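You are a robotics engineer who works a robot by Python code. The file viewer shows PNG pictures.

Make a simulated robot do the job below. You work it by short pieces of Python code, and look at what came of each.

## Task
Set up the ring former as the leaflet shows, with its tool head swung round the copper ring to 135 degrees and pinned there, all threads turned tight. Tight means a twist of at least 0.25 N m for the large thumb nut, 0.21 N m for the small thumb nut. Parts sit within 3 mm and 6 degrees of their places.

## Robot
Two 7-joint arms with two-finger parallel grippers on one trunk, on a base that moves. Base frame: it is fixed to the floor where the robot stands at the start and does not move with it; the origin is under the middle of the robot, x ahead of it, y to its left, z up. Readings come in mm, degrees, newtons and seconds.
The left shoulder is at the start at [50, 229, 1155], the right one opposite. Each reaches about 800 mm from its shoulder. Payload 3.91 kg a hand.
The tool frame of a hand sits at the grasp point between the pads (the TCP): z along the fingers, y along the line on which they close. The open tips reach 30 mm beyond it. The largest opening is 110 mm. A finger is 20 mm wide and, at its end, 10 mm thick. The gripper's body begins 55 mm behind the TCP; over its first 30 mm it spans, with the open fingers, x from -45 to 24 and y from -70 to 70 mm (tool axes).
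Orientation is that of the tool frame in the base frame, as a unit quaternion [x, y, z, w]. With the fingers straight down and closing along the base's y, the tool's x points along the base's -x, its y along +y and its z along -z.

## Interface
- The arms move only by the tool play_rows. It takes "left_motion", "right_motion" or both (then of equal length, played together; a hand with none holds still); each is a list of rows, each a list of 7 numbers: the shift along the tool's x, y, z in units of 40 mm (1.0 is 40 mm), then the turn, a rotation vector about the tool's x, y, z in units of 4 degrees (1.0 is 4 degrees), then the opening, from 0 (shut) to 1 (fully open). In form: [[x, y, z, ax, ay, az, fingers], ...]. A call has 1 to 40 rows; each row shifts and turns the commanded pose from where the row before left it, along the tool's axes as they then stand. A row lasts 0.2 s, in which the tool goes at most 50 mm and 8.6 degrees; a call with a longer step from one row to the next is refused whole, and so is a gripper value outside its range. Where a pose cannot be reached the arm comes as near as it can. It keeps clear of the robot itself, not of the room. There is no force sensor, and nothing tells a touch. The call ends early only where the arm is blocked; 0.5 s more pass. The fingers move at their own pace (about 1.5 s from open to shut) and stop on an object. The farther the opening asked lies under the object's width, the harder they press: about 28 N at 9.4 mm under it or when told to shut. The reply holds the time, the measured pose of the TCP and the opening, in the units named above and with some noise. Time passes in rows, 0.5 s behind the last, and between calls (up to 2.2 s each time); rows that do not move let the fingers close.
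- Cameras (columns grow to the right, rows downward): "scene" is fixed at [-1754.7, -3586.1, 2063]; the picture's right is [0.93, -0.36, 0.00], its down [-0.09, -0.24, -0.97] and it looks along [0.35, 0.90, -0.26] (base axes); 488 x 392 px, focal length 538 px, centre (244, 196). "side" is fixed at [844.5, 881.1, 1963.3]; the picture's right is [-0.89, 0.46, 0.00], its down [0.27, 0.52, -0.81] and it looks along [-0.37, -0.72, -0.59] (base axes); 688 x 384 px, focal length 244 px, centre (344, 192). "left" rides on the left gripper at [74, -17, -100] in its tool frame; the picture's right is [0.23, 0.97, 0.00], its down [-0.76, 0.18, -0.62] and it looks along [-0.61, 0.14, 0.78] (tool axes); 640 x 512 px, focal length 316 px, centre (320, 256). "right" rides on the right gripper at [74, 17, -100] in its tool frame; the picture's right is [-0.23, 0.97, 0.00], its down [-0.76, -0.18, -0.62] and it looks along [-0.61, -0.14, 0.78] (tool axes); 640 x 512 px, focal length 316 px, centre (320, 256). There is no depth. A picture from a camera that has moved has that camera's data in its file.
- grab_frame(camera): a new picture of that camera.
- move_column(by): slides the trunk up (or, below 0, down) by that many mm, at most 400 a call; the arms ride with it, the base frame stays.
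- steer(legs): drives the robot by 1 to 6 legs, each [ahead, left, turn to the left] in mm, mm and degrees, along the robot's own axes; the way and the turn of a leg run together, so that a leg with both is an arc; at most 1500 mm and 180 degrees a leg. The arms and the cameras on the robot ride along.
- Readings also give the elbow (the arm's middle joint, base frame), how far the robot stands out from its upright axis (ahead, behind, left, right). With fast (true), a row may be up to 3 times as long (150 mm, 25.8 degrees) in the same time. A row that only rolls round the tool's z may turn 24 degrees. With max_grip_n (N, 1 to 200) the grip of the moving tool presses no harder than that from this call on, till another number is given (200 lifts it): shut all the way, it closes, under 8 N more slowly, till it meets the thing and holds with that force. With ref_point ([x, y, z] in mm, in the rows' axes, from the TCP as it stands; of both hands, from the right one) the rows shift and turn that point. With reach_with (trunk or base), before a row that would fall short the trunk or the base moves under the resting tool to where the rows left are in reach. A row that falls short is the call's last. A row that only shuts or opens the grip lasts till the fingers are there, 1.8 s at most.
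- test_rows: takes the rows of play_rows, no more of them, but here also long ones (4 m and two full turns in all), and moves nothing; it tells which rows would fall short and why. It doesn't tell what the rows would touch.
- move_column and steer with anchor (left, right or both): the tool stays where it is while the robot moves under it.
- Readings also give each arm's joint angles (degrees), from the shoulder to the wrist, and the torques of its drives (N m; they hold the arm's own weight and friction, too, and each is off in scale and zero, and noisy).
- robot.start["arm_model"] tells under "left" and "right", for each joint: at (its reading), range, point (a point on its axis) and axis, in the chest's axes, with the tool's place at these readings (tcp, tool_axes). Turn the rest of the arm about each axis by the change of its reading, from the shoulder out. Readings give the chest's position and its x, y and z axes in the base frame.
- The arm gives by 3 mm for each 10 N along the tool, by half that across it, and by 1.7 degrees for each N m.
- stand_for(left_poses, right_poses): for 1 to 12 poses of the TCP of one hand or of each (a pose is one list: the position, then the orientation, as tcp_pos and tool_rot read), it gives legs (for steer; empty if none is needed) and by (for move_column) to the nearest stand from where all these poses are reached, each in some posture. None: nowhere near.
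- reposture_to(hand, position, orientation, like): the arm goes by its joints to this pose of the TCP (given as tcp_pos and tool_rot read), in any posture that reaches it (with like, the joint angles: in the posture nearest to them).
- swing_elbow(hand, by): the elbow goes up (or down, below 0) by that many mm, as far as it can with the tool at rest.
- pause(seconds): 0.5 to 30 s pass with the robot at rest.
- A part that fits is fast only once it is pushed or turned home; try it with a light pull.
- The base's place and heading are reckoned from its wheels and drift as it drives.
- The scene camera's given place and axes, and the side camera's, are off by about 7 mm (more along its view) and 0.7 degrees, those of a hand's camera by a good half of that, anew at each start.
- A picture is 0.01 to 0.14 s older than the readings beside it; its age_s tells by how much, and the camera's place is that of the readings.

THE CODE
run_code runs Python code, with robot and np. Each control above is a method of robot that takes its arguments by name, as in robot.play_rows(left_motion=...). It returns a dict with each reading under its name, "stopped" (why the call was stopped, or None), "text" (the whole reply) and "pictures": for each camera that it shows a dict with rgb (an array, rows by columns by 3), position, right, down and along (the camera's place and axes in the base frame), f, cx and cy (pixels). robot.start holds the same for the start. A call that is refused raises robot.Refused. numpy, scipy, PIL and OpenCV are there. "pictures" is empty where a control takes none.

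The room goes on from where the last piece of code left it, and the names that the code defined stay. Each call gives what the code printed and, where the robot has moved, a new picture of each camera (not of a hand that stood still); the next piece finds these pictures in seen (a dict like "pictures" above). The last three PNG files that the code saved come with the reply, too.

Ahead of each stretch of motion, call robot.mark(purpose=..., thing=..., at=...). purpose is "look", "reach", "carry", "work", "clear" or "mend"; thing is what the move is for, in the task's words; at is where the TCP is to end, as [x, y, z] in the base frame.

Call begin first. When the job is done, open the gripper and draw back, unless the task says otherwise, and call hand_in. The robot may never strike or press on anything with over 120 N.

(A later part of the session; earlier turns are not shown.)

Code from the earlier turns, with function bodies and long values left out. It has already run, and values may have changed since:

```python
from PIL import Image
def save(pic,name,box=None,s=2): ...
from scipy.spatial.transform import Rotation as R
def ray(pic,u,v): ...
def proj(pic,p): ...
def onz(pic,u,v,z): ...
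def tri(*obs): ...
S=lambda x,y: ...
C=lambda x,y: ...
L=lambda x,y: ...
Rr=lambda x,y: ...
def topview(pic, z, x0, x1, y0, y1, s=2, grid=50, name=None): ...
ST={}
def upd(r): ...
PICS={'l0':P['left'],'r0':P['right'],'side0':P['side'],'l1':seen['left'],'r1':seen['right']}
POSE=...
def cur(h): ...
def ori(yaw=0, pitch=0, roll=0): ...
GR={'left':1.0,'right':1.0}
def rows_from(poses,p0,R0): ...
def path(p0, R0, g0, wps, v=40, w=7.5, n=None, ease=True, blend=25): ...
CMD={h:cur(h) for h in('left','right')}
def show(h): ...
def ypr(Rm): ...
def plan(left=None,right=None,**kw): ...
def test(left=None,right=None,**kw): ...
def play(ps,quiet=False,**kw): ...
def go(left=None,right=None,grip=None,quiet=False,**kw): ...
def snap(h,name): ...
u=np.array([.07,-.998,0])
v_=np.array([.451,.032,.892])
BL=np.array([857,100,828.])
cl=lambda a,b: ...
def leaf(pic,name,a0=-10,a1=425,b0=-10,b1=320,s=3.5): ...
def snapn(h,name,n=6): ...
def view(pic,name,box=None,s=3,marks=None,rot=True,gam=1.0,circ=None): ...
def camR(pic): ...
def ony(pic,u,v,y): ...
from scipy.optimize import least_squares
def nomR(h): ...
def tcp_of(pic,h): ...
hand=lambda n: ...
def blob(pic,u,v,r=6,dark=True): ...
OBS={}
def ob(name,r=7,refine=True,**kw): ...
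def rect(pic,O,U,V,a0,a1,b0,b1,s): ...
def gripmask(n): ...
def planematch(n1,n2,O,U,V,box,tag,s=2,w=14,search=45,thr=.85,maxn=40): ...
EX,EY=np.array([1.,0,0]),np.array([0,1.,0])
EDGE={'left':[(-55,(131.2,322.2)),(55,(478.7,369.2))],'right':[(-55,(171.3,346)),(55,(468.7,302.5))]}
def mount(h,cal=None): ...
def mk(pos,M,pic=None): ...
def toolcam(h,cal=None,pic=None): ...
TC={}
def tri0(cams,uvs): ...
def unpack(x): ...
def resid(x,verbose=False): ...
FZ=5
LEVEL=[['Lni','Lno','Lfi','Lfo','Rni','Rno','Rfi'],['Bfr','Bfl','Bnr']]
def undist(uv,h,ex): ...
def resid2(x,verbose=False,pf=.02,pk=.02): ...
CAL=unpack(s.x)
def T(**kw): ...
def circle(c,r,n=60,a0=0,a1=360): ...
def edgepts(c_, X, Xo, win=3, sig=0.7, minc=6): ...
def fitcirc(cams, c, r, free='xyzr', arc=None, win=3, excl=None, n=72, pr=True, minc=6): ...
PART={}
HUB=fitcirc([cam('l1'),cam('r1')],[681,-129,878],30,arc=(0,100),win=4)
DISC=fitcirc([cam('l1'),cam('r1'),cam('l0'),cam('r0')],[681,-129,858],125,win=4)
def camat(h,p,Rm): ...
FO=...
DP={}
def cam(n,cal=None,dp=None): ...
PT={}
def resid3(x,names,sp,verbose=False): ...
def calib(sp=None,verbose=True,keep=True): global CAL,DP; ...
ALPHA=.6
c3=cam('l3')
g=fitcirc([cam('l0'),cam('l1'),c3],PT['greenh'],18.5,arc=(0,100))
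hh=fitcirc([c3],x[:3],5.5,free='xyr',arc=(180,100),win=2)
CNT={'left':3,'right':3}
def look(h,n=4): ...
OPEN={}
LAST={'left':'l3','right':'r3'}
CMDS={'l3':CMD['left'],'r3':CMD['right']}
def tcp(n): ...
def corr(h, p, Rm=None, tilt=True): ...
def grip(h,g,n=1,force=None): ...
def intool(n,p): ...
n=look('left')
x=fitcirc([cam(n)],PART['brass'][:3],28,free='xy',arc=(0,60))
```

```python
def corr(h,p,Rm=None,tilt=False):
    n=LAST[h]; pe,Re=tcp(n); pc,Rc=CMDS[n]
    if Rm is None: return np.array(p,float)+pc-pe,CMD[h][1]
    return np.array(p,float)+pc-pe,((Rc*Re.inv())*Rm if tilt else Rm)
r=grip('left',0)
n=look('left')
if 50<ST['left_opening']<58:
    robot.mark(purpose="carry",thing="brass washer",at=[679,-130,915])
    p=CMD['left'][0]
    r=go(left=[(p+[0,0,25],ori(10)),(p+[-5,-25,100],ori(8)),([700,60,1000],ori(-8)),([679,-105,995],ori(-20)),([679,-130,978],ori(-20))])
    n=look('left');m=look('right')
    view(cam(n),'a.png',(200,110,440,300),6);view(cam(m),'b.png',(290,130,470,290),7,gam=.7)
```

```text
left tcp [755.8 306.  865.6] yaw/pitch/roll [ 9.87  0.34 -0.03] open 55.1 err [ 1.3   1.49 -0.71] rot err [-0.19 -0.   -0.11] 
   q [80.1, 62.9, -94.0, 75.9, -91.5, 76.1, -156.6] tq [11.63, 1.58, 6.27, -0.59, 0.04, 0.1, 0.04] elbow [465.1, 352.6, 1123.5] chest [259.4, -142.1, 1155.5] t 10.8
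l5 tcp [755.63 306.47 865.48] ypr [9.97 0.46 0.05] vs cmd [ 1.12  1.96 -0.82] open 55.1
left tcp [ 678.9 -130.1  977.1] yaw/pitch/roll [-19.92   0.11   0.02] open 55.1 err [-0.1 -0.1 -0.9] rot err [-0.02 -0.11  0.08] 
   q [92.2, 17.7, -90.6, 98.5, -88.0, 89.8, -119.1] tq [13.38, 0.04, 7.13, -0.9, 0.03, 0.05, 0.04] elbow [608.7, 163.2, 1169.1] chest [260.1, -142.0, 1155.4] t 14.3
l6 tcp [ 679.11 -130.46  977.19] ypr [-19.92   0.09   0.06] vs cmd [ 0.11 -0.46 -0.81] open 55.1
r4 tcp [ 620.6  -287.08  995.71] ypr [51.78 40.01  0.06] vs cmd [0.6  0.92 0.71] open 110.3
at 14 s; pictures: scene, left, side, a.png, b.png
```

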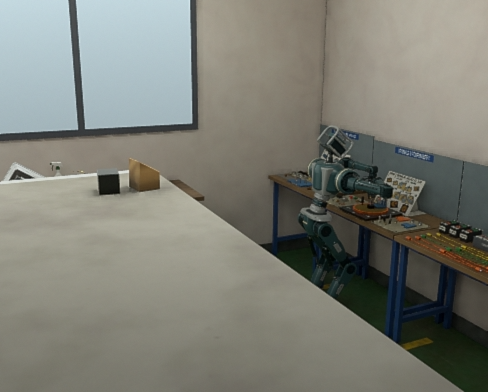

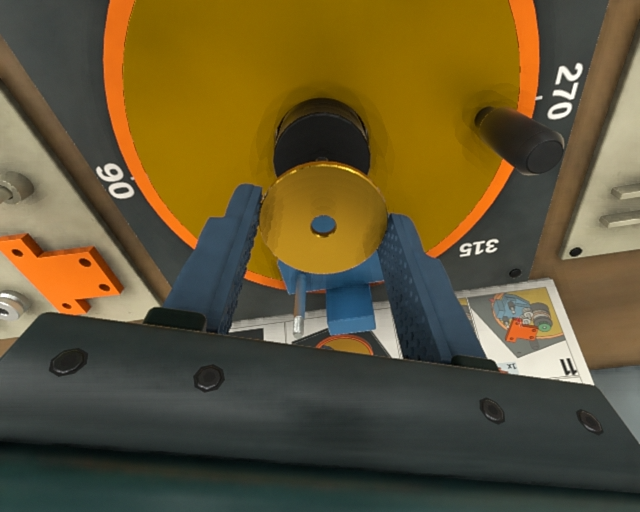

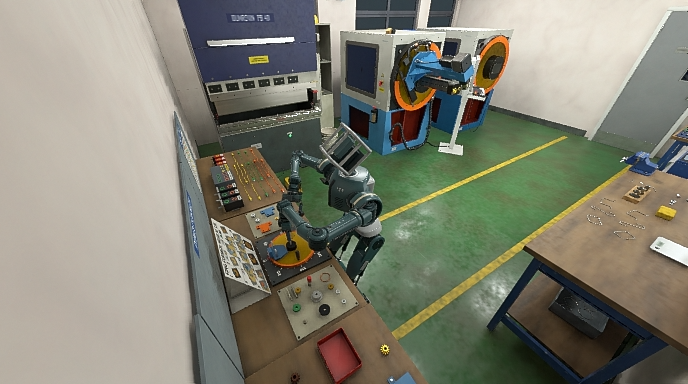

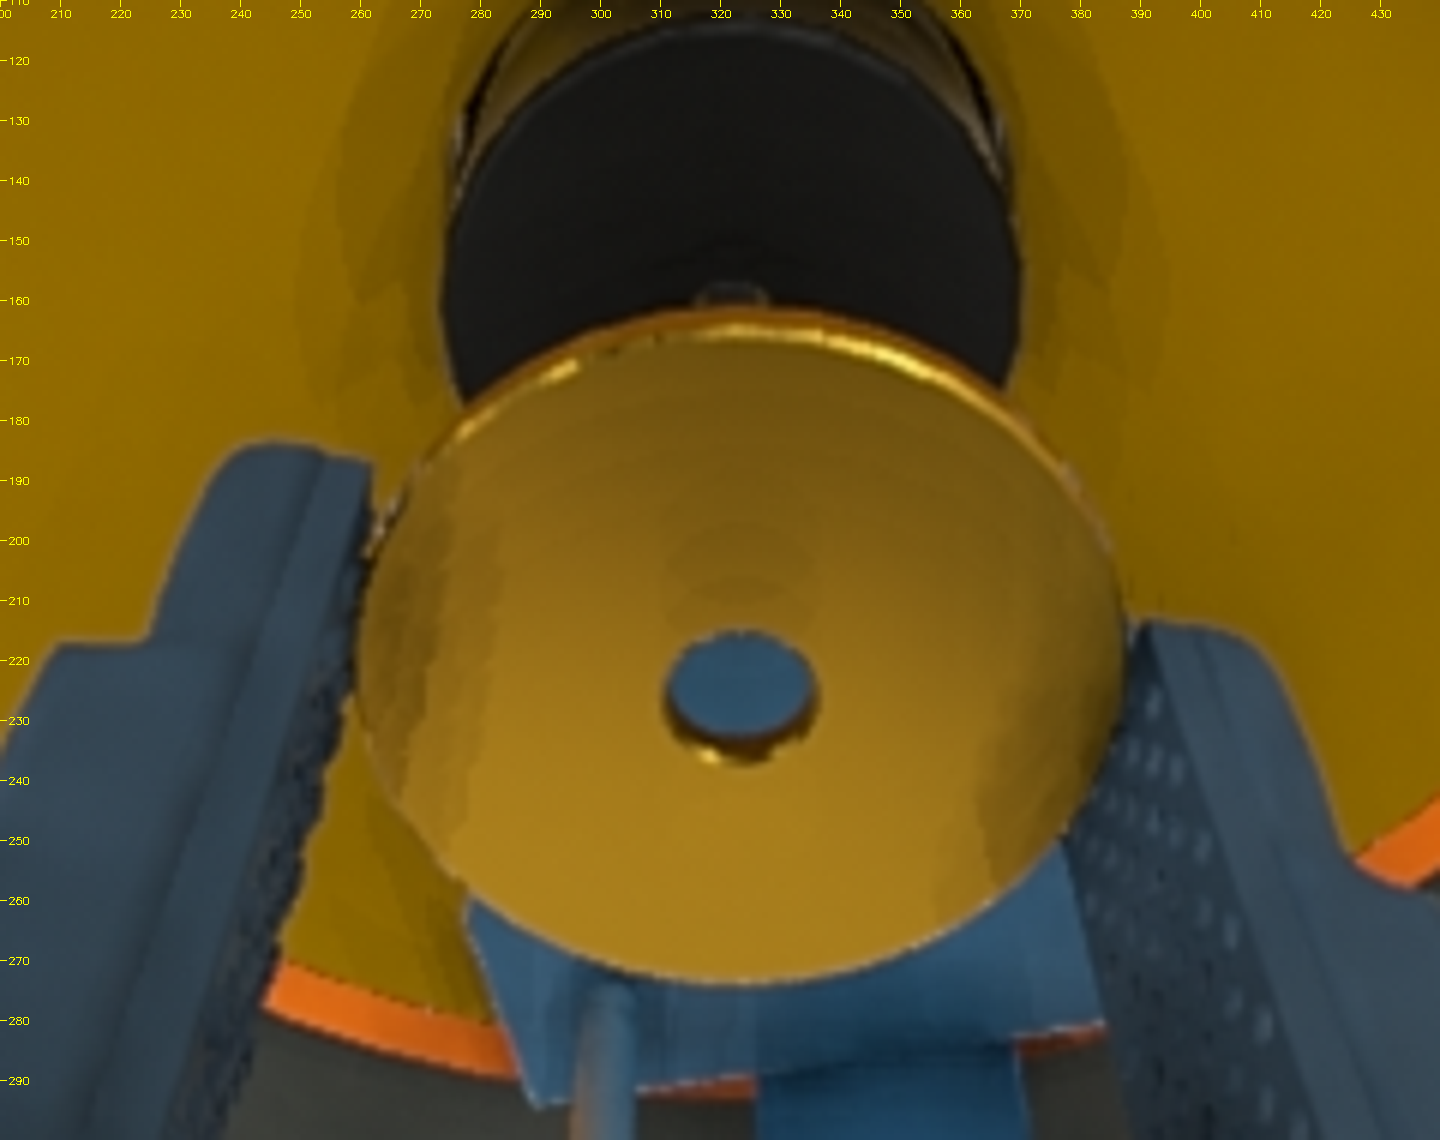

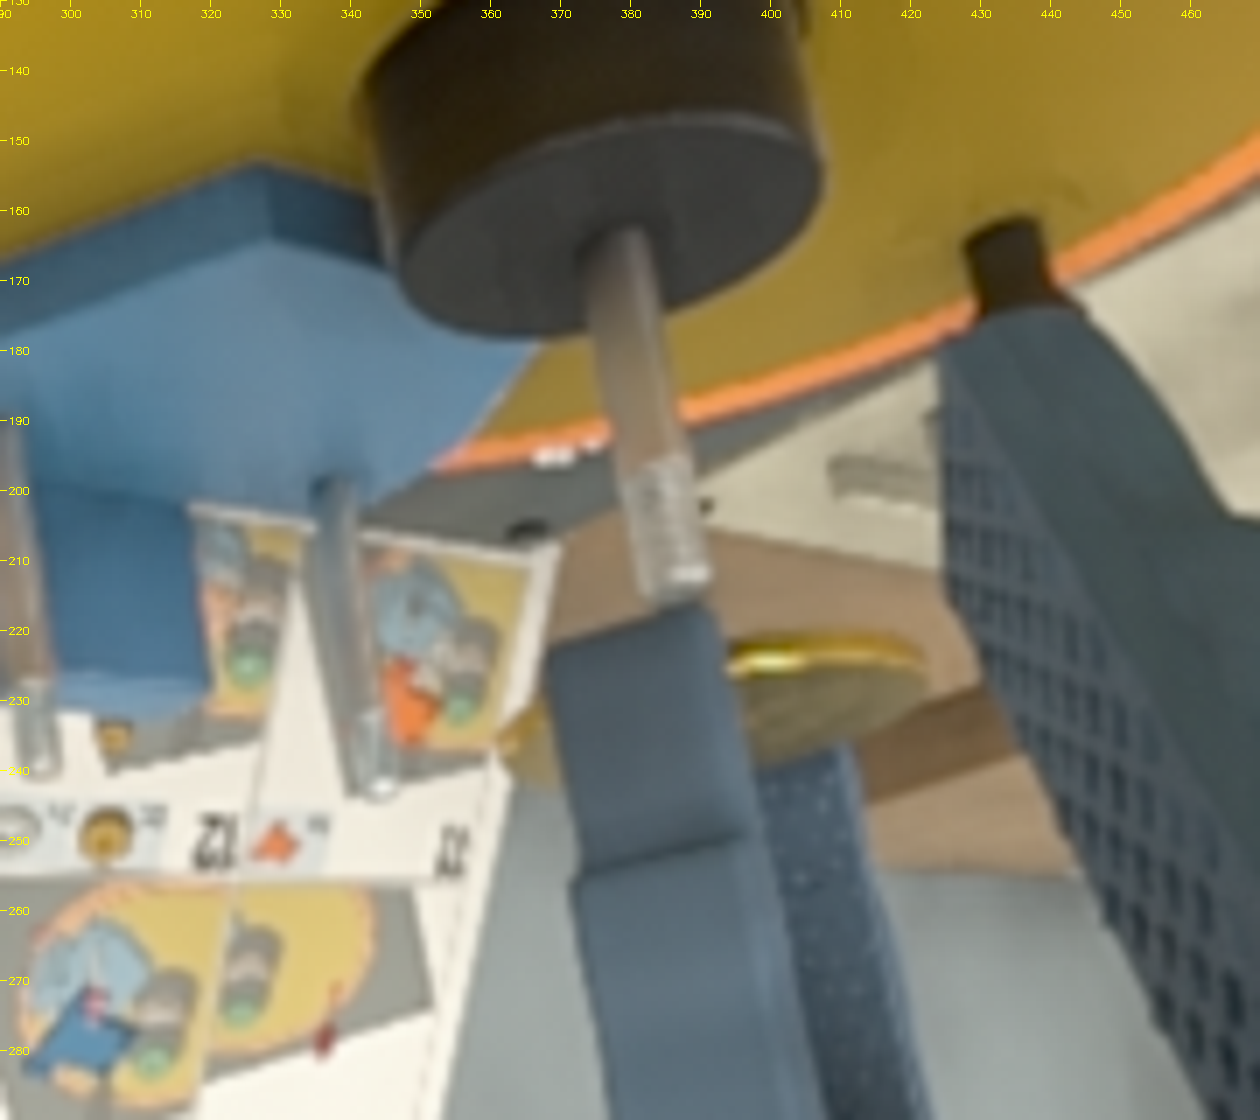

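```python
cl6,cr4=cam('l6'),cam('r4')
print('disc all');DISC=fitcirc([cam(k) for k in('l1','r1','r3','l6')],DISC[:3],125,win=3,n=150)
for c_ in(cl6,cr4,cam('l1'),cam('r1')): fitcirc([c_],DISC[:3],DISC[3],free='xyz',n=150)
print('hub');HUB=fitcirc([cam(k) for k in('l1','r1','r3','l6')],HUB[:3],30,win=2)
for c_ in(cl6,cr4): fitcirc([c_],HUB[:3],HUB[3],free='xy',win=2)
print('washer');pt,Rt=tcp('l6')
w=fitcirc([cl6],pt+Rt.apply([0,0,24]),28,free='xyz',arc=(0,55));print(intool('l6',w[:3]))
w=fitcirc([cl6],pt+Rt.apply([0,0,23.6]),28,free='xyr',arc=(0,55));print(intool('l6',w[:3]))
h_=fitcirc([cl6],w[:3],5.5,free='xyr',arc=(180,80),win=2);print(intool('l6',h_[:3]))
h2=fitcirc([cl6],w[:3]-[0,0,2.5],5.5,free='xyr',arc=(0,70),win=2);print(intool('l6',h2[:3]))
view(cl6,'a.png',(250,90,400,290),6,gam=.7,circ=[circle(HUB[:3],HUB[3]),circle(w[:3],28),circle(h_[:3],h_[3],20),circle(HUB[:3],5,20)])
view(cr4,'b.png',(330,130,440,260),10,gam=.7,circ=[circle(HUB[:3],HUB[3]),circle(w[:3],28),circle(w[:3]-[0,0,3],28),circle([*HUB[:2],932],5,20),circle(HUB[:3],5,20)],marks=[pt+Rt.apply([a*9.55,b,29.4]) for a in(-1,1) for b in(-38,28.5)])
```

```text
disc all
   circle [ 679.83 -130.13  857.78] d 249.60 n 383 in 343 mad 0.18
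   circle [ 679.91 -130.85  858.45] d 249.60 n 70 in 62 mad 0.20
   circle [ 679.83 -130.24  857.91] d 249.60 n 122 in 114 mad 0.14
   circle [ 679.8  -130.07  857.96] d 249.60 n 91 in 86 mad 0.20
   circle [ 679.87 -129.89  857.63] d 249.60 n 126 in 119 mad 0.14
hub
   circle [ 679.56 -130.54  882.21] d 58.94 n 220 in 162 mad 0.27
   circle [ 679.6  -130.65  882.21] d 58.94 n 38 in 35 mad 0.12
   circle [ 679.29 -130.89  882.21] d 58.94 n 59 in 44 mad 0.30
washer
   circle [ 679.97 -130.47  952.45] d 56.00 n 22 in 21 mad 0.07
[-0.78  0.26 24.74]
   circle [ 679.23 -130.4   953.59] d 55.46 n 22 in 21 mad 0.07
[-0.06  0.08 23.6 ]
   circle [ 679.18 -130.41  953.59] d 11.20 n 32 in 31 mad 0.13
[-0.01  0.05 23.6 ]
   circle [ 678.1  -130.32  951.09] d 12.10 n 25 in 21 mad 0.09
[ 1.03 -0.23 26.1 ]
at 14 s; pictures: a.png, b.png
```

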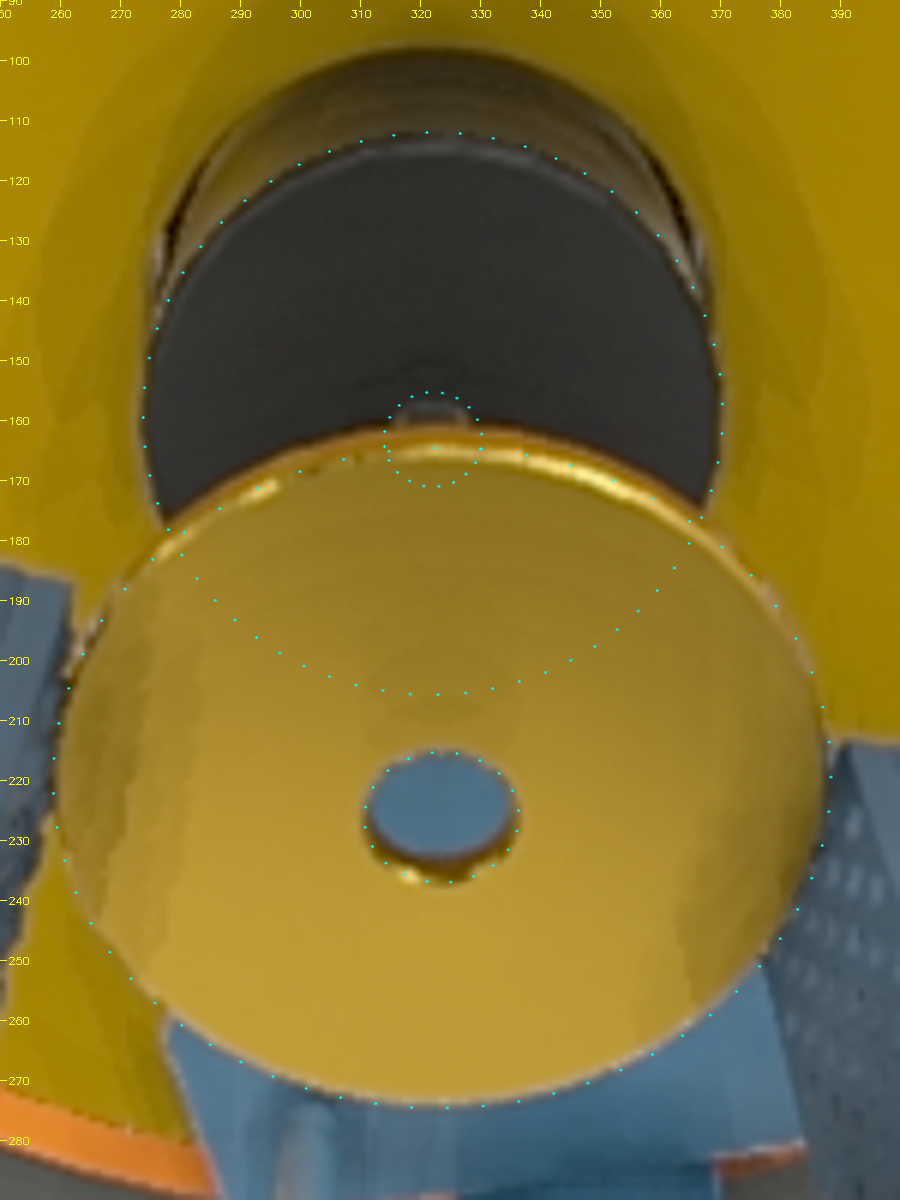

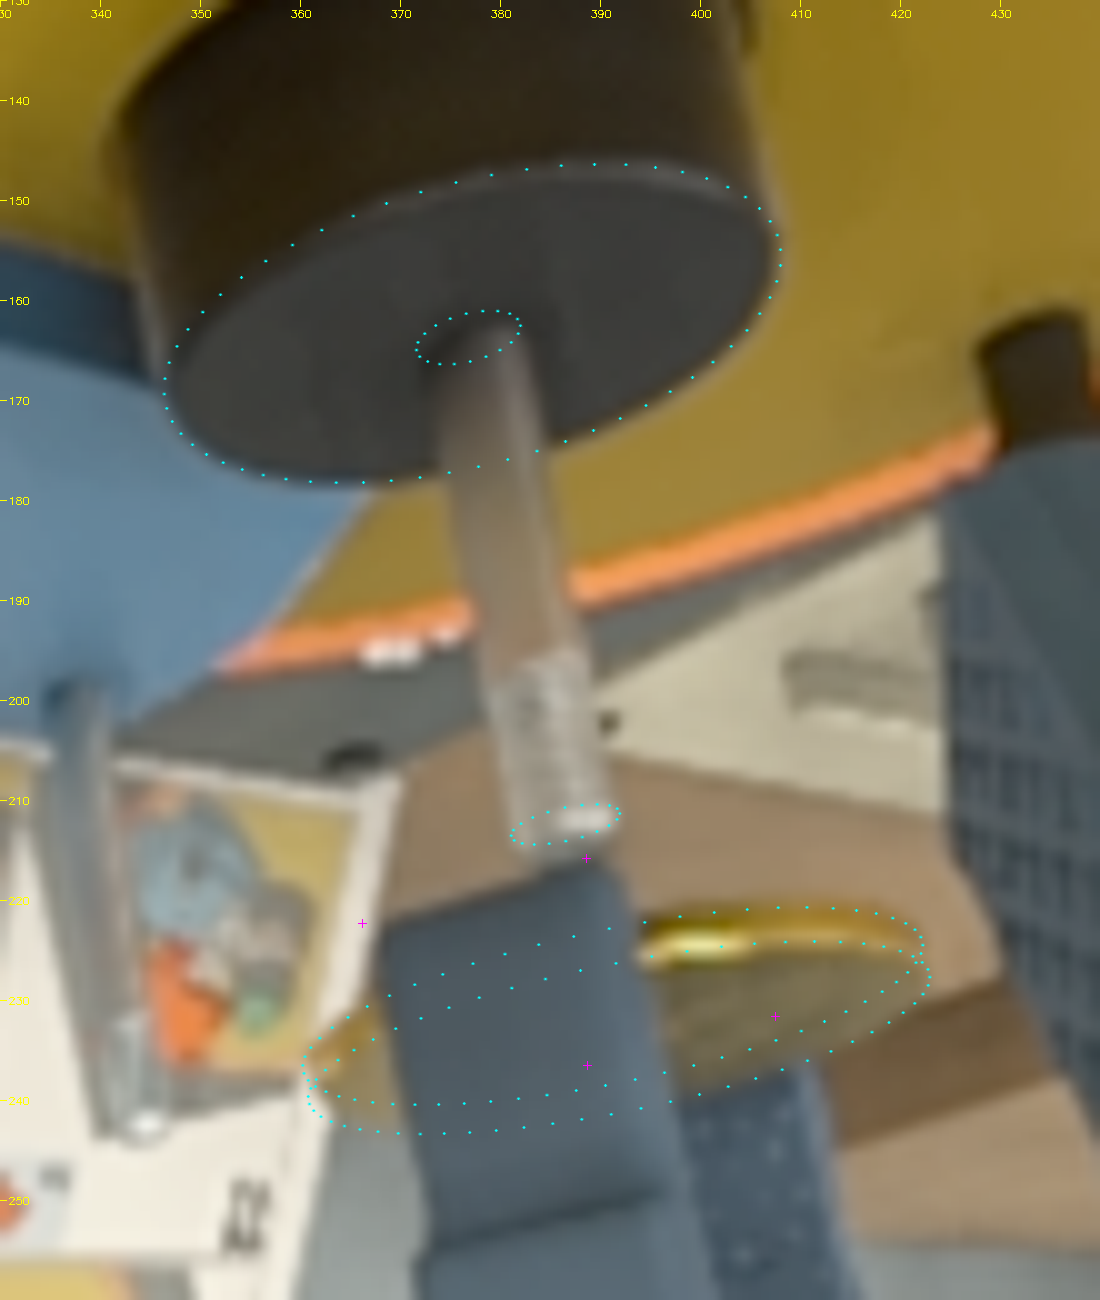

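```python
def rel(h,*steps,g=None):
    p,Rm=CMD[h]; ps=[]
    for s in steps:
        p=p+np.array(s[:3],float)
        if len(s)>3: Rm=R.from_euler('z',s[3],degrees=True)*Rm
        ps.append((p,Rm,GR[h] if g is None else g))
    return ps
r=play({'left':rel('left',(.3,-.2,-7),(0,0,-6),(0,0,-3),(0,0,-2.5),(0,0,-2.5),(0,0,-3))})
n=look('left');m=look('right')
a=view(cam(n),None,(250,130,400,290),5,gam=.7);b=view(cam(m),None,(330,150,440,250),8,gam=.7);Image.fromarray(np.hstack([a,b])).save('a.png')
```

```text
left tcp [ 679.2 -130.2  955.4] yaw/pitch/roll [-19.81  -0.     0.  ] open 55.1 err [-0.1  0.   1.4] rot err [0.   0.   0.19] 
   q [90.1, 17.6, -92.2, 98.3, -90.3, 87.9, -119.2] tq [13.14, -0.14, 6.69, -0.45, -0.01, 0.05, 0.07] elbow [611.0, 163.6, 1154.0] chest [260.1, -142.2, 1155.4] t 15.9
l7 tcp [ 679.64 -129.92  954.74] ypr [-19.81   0.08   0.2 ] vs cmd [0.34 0.28 0.74] open 55.1
r5 tcp [ 620.6  -287.28  995.61] ypr [51.75 40.01  0.08] vs cmd [0.6  0.72 0.61] open 110.3
at 16 s; pictures: scene, left, side, a.png
```

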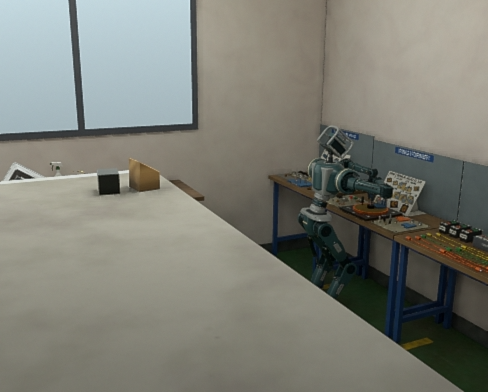

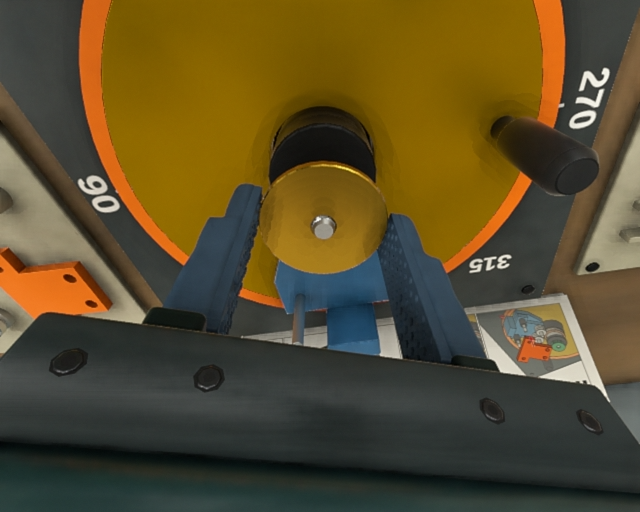

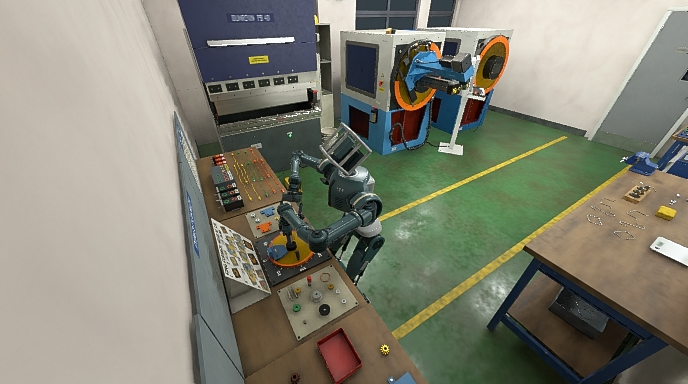

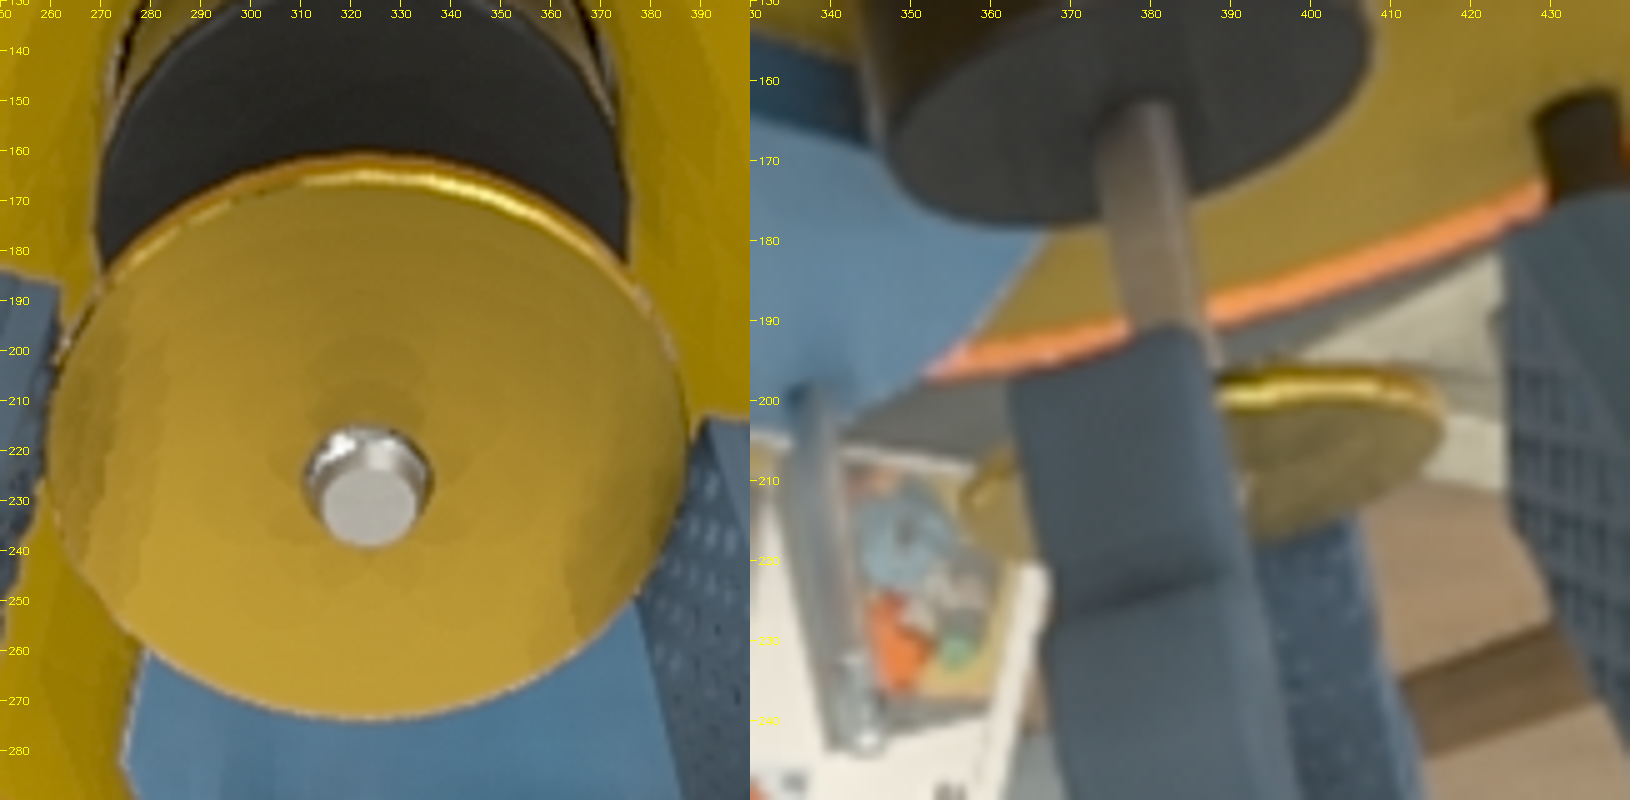

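```python
r=play({'left':rel('left',(0,0,-6),(0,0,-10),(0,0,-10),(0,0,-8),(0,0,-5),(0,0,-2.5))})
n=look('left');m=look('right')
a=view(cam(n),None,(250,130,400,290),5,gam=.7);b=view(cam(m),None,(330,125,440,225),8,gam=.7);Image.fromarray(np.hstack([a,b])).save('a.png')
if abs(tcp(n)[0][2]-CMD['left'][0][2])<2.5:
    robot.mark(purpose="clear",thing="brass washer",at=[679,-130,985])
    r=grip('left',.62)
    robot.mark(purpose="reach",thing="mandrel",at=[661,214,865])
    p=CMD['left'][0]
    r=go(left=[([p[0],p[1],975],None,.62),([678,-90,1000],ori(-18),.6),([665,120,990],ori(-5),.55),([661,214,925],ori(0),.55)])
    n=look('left');m=look('right')
    view(cam(n),'b.png',(170,60,470,260),5,gam=.8);view(cam(m),'c.png',(330,125,440,225),8,gam=.7)
```

```text
left tcp [ 679.2 -130.3  913.3] yaw/pitch/roll [-19.92   0.11   0.02] open 55.1 err [-0.1 -0.1  0.8] rot err [-0.02 -0.11  0.08] 
   q [86.2, 17.4, -95.1, 97.4, -94.4, 84.3, -119.4] tq [12.7, -0.03, 6.47, -0.26, 0.17, 0.01, 0.0] elbow [610.7, 162.1, 1134.6] chest [260.0, -142.1, 1155.4] t 17.4
l8 tcp [ 679.55 -130.43  913.28] ypr [-19.88   0.17   0.1 ] vs cmd [ 0.25 -0.23  0.78] open 55.1
r6 tcp [ 620.51 -287.12  995.78] ypr [51.76 40.02  0.05] vs cmd [0.51 0.88 0.78] open 110.3
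left tcp [ 680.  -129.8  912.3] yaw/pitch/roll [-19.92   0.02  -0.11] open 68.1 err [ 0.7  0.4 -0.2] rot err [-0.11  0.02  0.08] 
   q [86.1, 17.4, -95.2, 97.4, -94.5, 84.2, -119.4] tq [13.23, 0.4, 6.78, -0.24, 0.06, 0.09, 0.03] elbow [607.2, 162.4, 1133.3] chest [260.2, -142.1, 1155.3] t 17.9
left tcp [660.5 214.1 924.8] yaw/pitch/roll [-0.23  0.11  0.11] open 61.3 err [-0.5  0.1 -0.2] rot err [ 0.11 -0.11 -0.23] 
   q [83.8, 74.3, -90.8, 111.6, -94.2, 84.3, -142.7] tq [8.26, 0.45, 6.24, -0.39, 0.01, 0.14, 0.09] elbow [412.8, 378.8, 1144.1] chest [260.1, -142.2, 1155.9] t 20.8
l9 tcp [660.89 214.81 924.64] ypr [-0.2   0.12  0.13] vs cmd [-0.11  0.81 -0.36] open 61.3
r7 tcp [ 620.51 -287.28  995.67] ypr [51.74 40.02  0.08] vs cmd [0.51 0.72 0.67] open 110.3
at 21 s; pictures: scene, left, side, a.png, b.png, c.png
```

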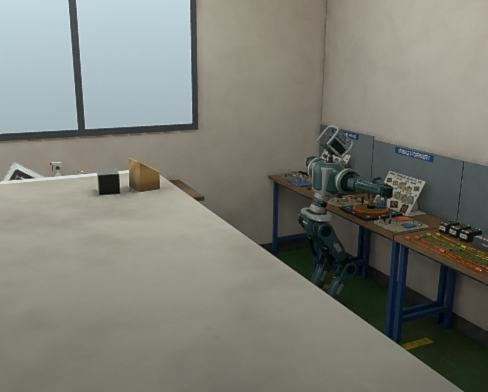

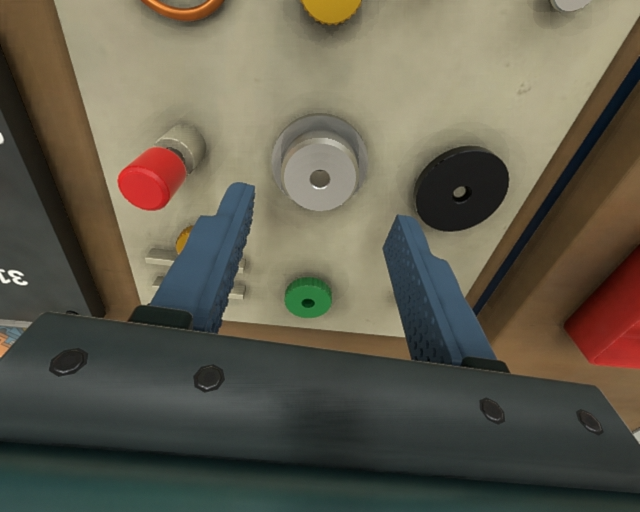

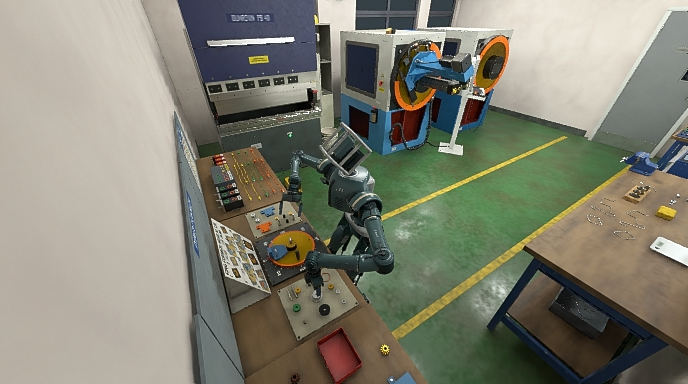

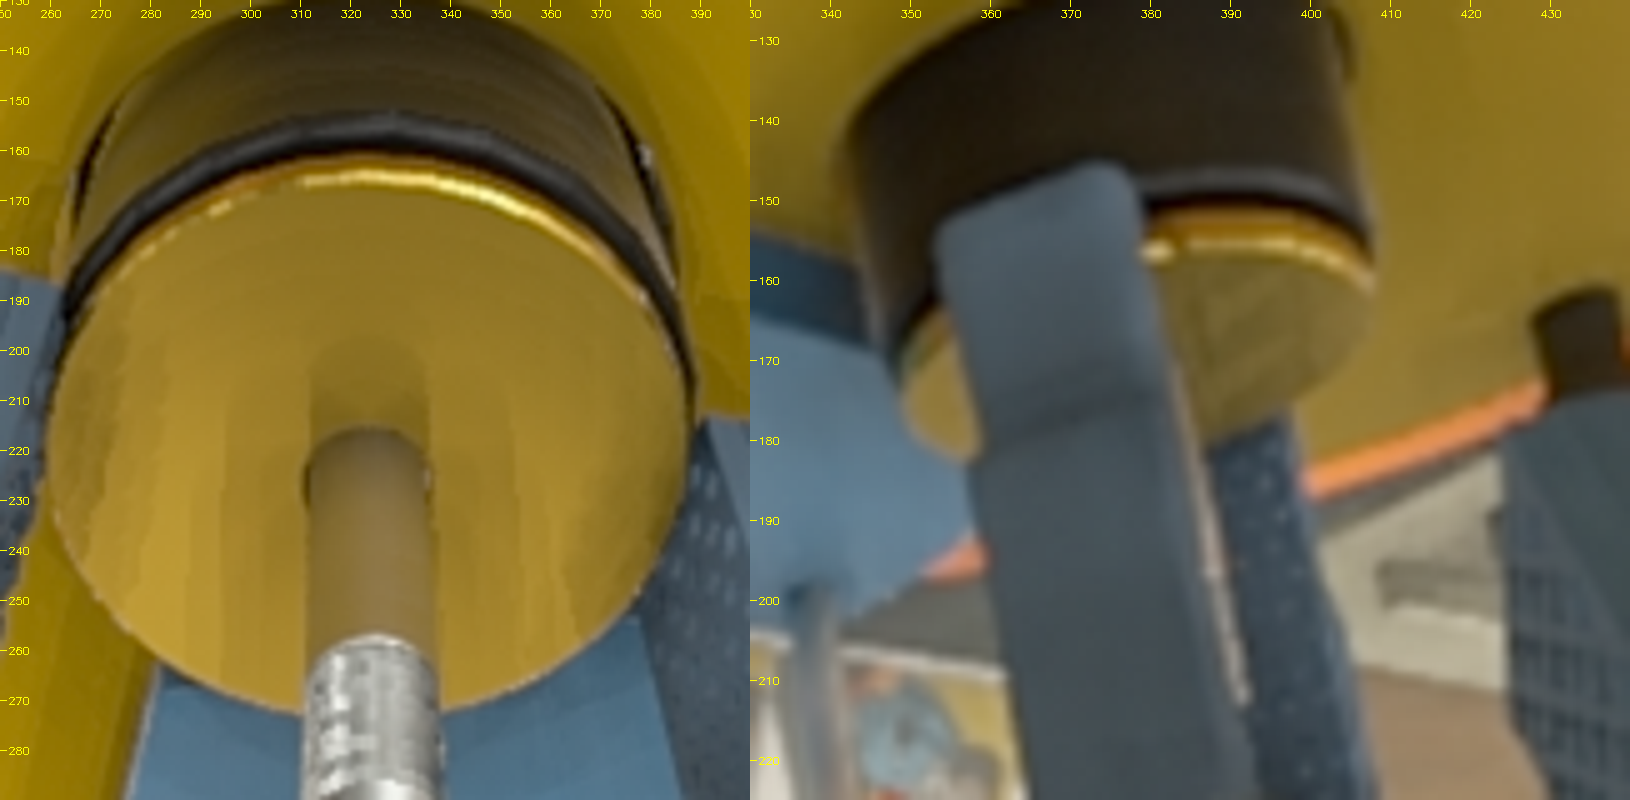

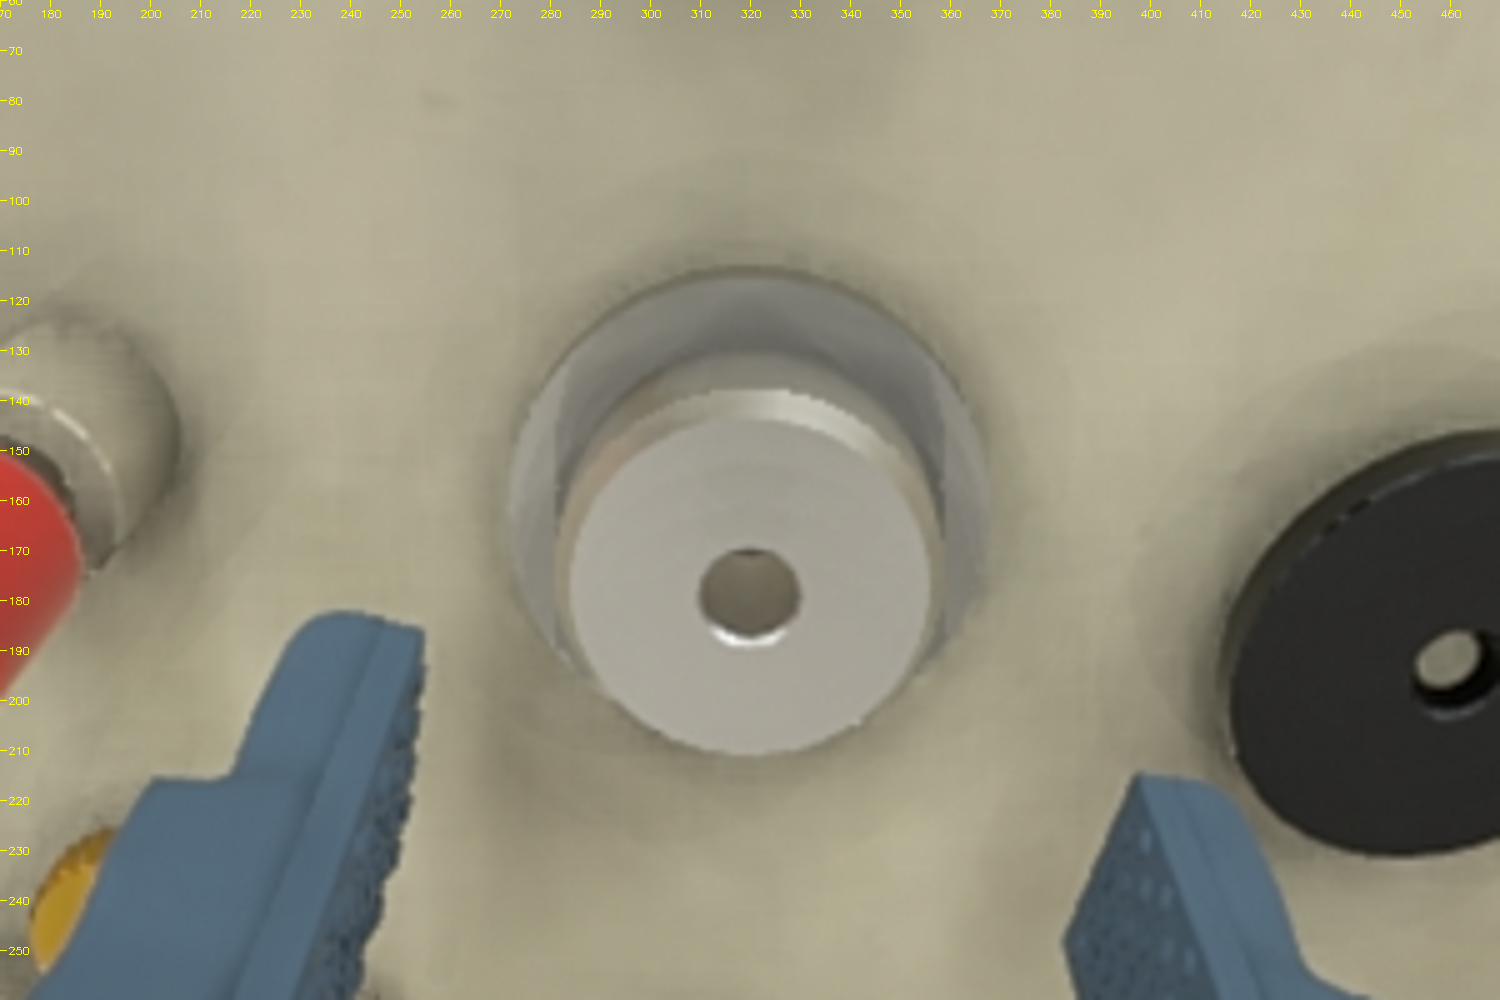

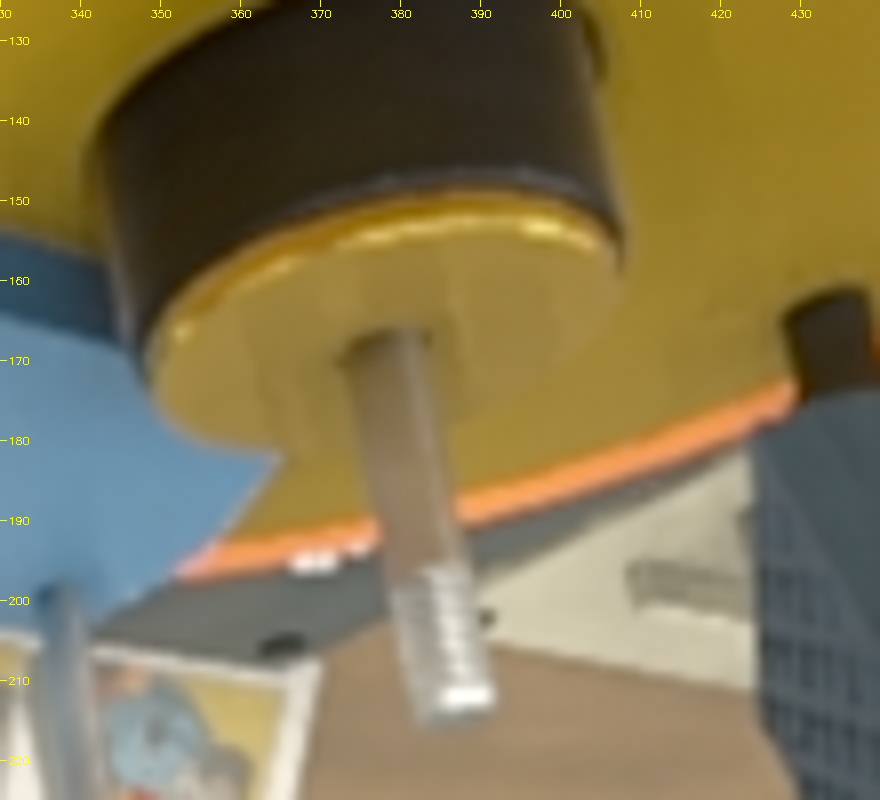

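```python
c9=cam('l9'); c0,c1=cam('l0'),cam('l1')
print('mandrel top');M=fitcirc([c0,c1,c9],[661,214,851],20,arc=(0,70),win=2);M=fitcirc([c9],M[:3],M[3],free='xyr',win=2)
print(T(l0=(312.5,262.7),l1=(454.5,138.5),l9=(319.8,179.3),r3=(509.7,190.2)))
print('hole');hh=fitcirc([c9],M[:3],5.5,free='xyr',arc=(180,100),win=2)
print('flange');F=fitcirc([c9],[*M[:2],833],28,free='zr',arc=(180,90),win=3)
print('body foot');F2=fitcirc([c9],[*M[:2],833],22,free='zr',arc=(180,80),win=2)
print('black');B=fitcirc([c0,c1,c9],[656,300,844],27,arc=(0,90));PART['black']=B
print('green');fitcirc([cam(k) for k in('l3','l4','l9','l1')],PART['green'][:3],18.3,arc=(0,90))
print('red');PART['red']=fitcirc([c0,c1,c9],[667,135.5,887],11,arc=(0,90))
print('washer on hub');fitcirc([cam('r7')],[679.5,-130.5,885.5],27.5,free='z',arc=(180,50))
view(c9,'a.png',(100,100,520,240),3.8,circ=[circle(x[:3],x[3]) for x in(M,hh,F,F2,B,PART['red'])])
```

```text
mandrel top
   circle [661.46 213.67 852.37] d 40.61 n 80 in 66 mad 0.20
   circle [661.95 213.73 852.37] d 40.04 n 70 in 68 mad 0.09
(array([661.67, 213.67, 851.96]), [[-0.1, 0.7], [-0.2, 0.0], [0.2, -0.4], [-0.9, 0.5]])
hole
   circle [661.72 213.66 852.37] d 11.34 n 40 in 40 mad 0.06
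flange
   circle [661.95 213.73 833.69] d 57.77 n 30 in 28 mad 0.13
body foot
   circle [661.95 213.73 832.09] d 43.39 n 16 in 10 mad 0.24
black
   circle [655.58 298.61 846.85] d 53.17 n 108 in 97 mad 0.17
green
   circle [769.51 228.12 843.81] d 36.16 n 135 in 108 mad 0.23
red
   circle [666.99 134.59 888.34] d 21.27 n 107 in 93 mad 0.16
washer on hub
   circle [ 679.5  -130.5   886.13] d 55.00 n 16 in 15 mad 0.10
at 21 s; pictures: a.png
```

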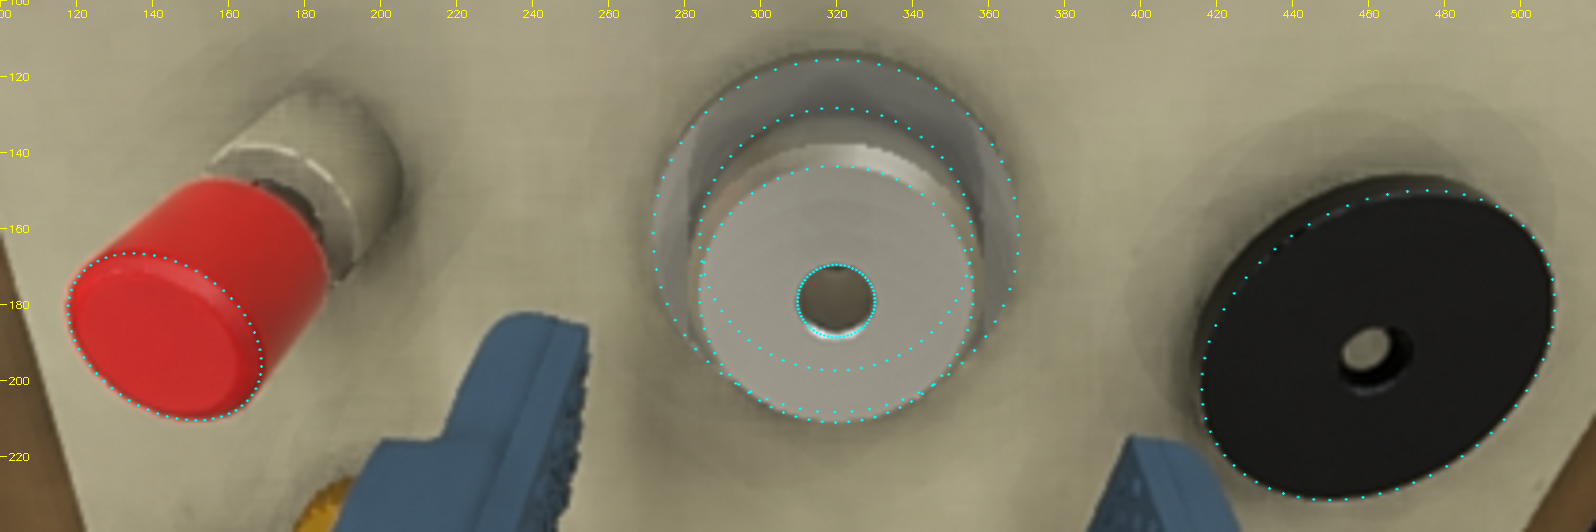

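```python
r=go(left=[corr('left',[661.8,213.7,866.3],ori(0))],v=25)
n=look('left'); x=fitcirc([cam(n)],[661.8,213.7,852.2],20,free='xyz',win=3); it=intool(n,x[:3]);print(it)
if np.hypot(*it[:2])<2.5:
    r=grip('left',0)
    robot.mark(purpose="carry",thing="mandrel",at=[679.5,-130.5,924])
    p=CMD['left'][0]
    r=go(left=[(p+[0,0,40],ori(0)),([663,170,985],ori(-4)),([670,40,1005],ori(-12)),([679,-110,1000],ori(-20)),([679.3,-130.3,984],ori(-20))])
    n=look('left');m=look('right')
    a=view(cam(n),None,(240,100,410,300),5,gam=.7);b=view(cam(m),None,(330,150,440,275),8,gam=.7);Image.fromarray(np.hstack([a,b])).save('a.png')
```

```text
left tcp [662.4 212.9 880.8] yaw/pitch/roll [-0.23  0.35 -1.15] open 60.2 err [ 0.49  0.01 14.14] rot err [-1.15 -0.34 -0.23] 
   q [83.7, 73.0, -98.1, 109.1, -95.6, 76.3, -143.6] tq [-2.08, -1.51, -1.5, -0.96, -0.53, -0.97, 0.11] elbow [418.6, 376.7, 1139.3] chest [257.1, -142.7, 1151.8] t 22.0
l10 tcp [662.42 212.67 881.  ] ypr [-0.38  0.42 -1.25] vs cmd [ 0.51 -0.22 14.34] open 60.2
   circle [664.87 213.51 836.13] d 40.00 n 3 in 3 mad 0.00
[-2.12  1.83 44.86]
at 22 s; pictures: scene, left, side
```

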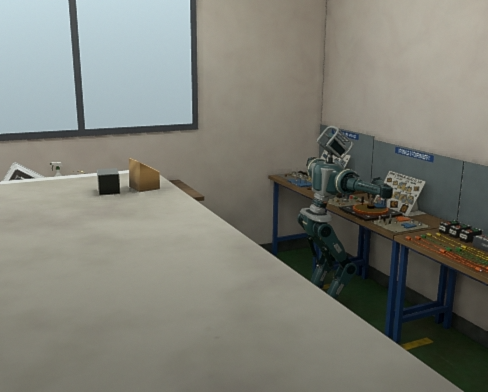

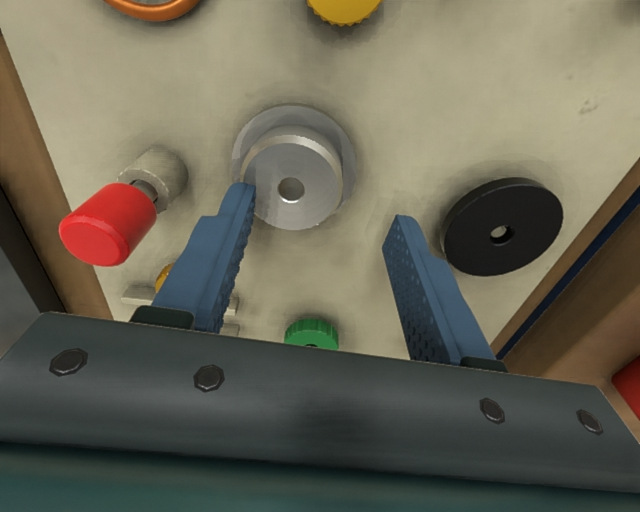

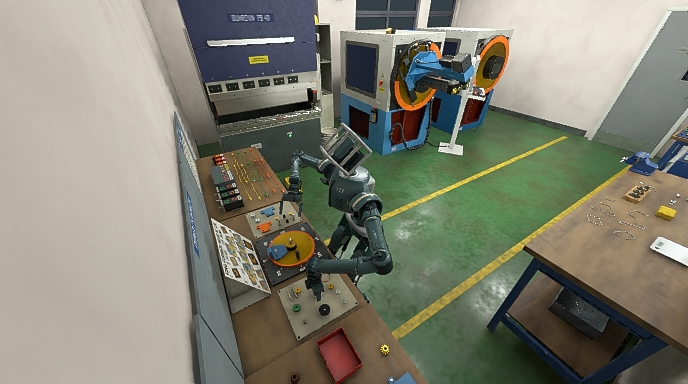

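```python
print(r['text'])
c10=cam('l10')
view(c10,'a.png',(40,0,600,370),2.8,circ=[circle(x[:3],x[3]) for x in(M,hh,F,B,PART['red'],PART['green'],PART['nutA'])])
view(c10,'b.png',(190,90,420,260),7,gam=.8)
s_=snapn('side','side1',4);view(s_,'c.png',(270,230,370,330),10)
```

```text
clock: 22.0
left_tcp_pos: [662.4, 212.9, 880.8]
left_tool_rot: [0.002, 1.0, -0.01, 0.003]
left_opening: 60.2
left_joint angles: [83.7, 73.0, -98.1, 109.1, -95.6, 76.3, -143.6]
left_joint torques: [-2.08, -1.51, -1.5, -0.96, -0.53, -0.97, 0.11]
left_elbow: [418.6, 376.7, 1139.3]
right_tcp_pos: [618.8, -288.3, 994.2]
right_tool_rot: [-0.41, 0.845, 0.15, 0.309]
right_opening: 110.3
right_joint angles: [84.1, 71.7, -86.8, 142.0, -108.0, 52.4, -156.4]
right_joint torques: [7.59, 0.79, 5.25, 0.1, -0.06, -0.45, -0.05]
right_elbow: [424.1, -659.5, 1140.2]
left joints allow a turn about the tool's z of: [30.0, -310.0]
trunk travel left (down, up): [-375.0, 128.0]
robot x, y, heading: [262.0, -142.3, 0.0]
stands out: [450.0, 295.0, 582.0, 575.0]
chest position: [257.1, -142.7, 1151.8]
chest axes: [[1.0, 0.0006, 0.0026], [-0.0006, 1.0, 0.0012], [-0.0026, -0.0013, 1.0]]
pos sd [0.0, 0.0, 0.0] img sd 0.6019571116418553
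at 22 s; pictures: a.png, b.png, c.png
```

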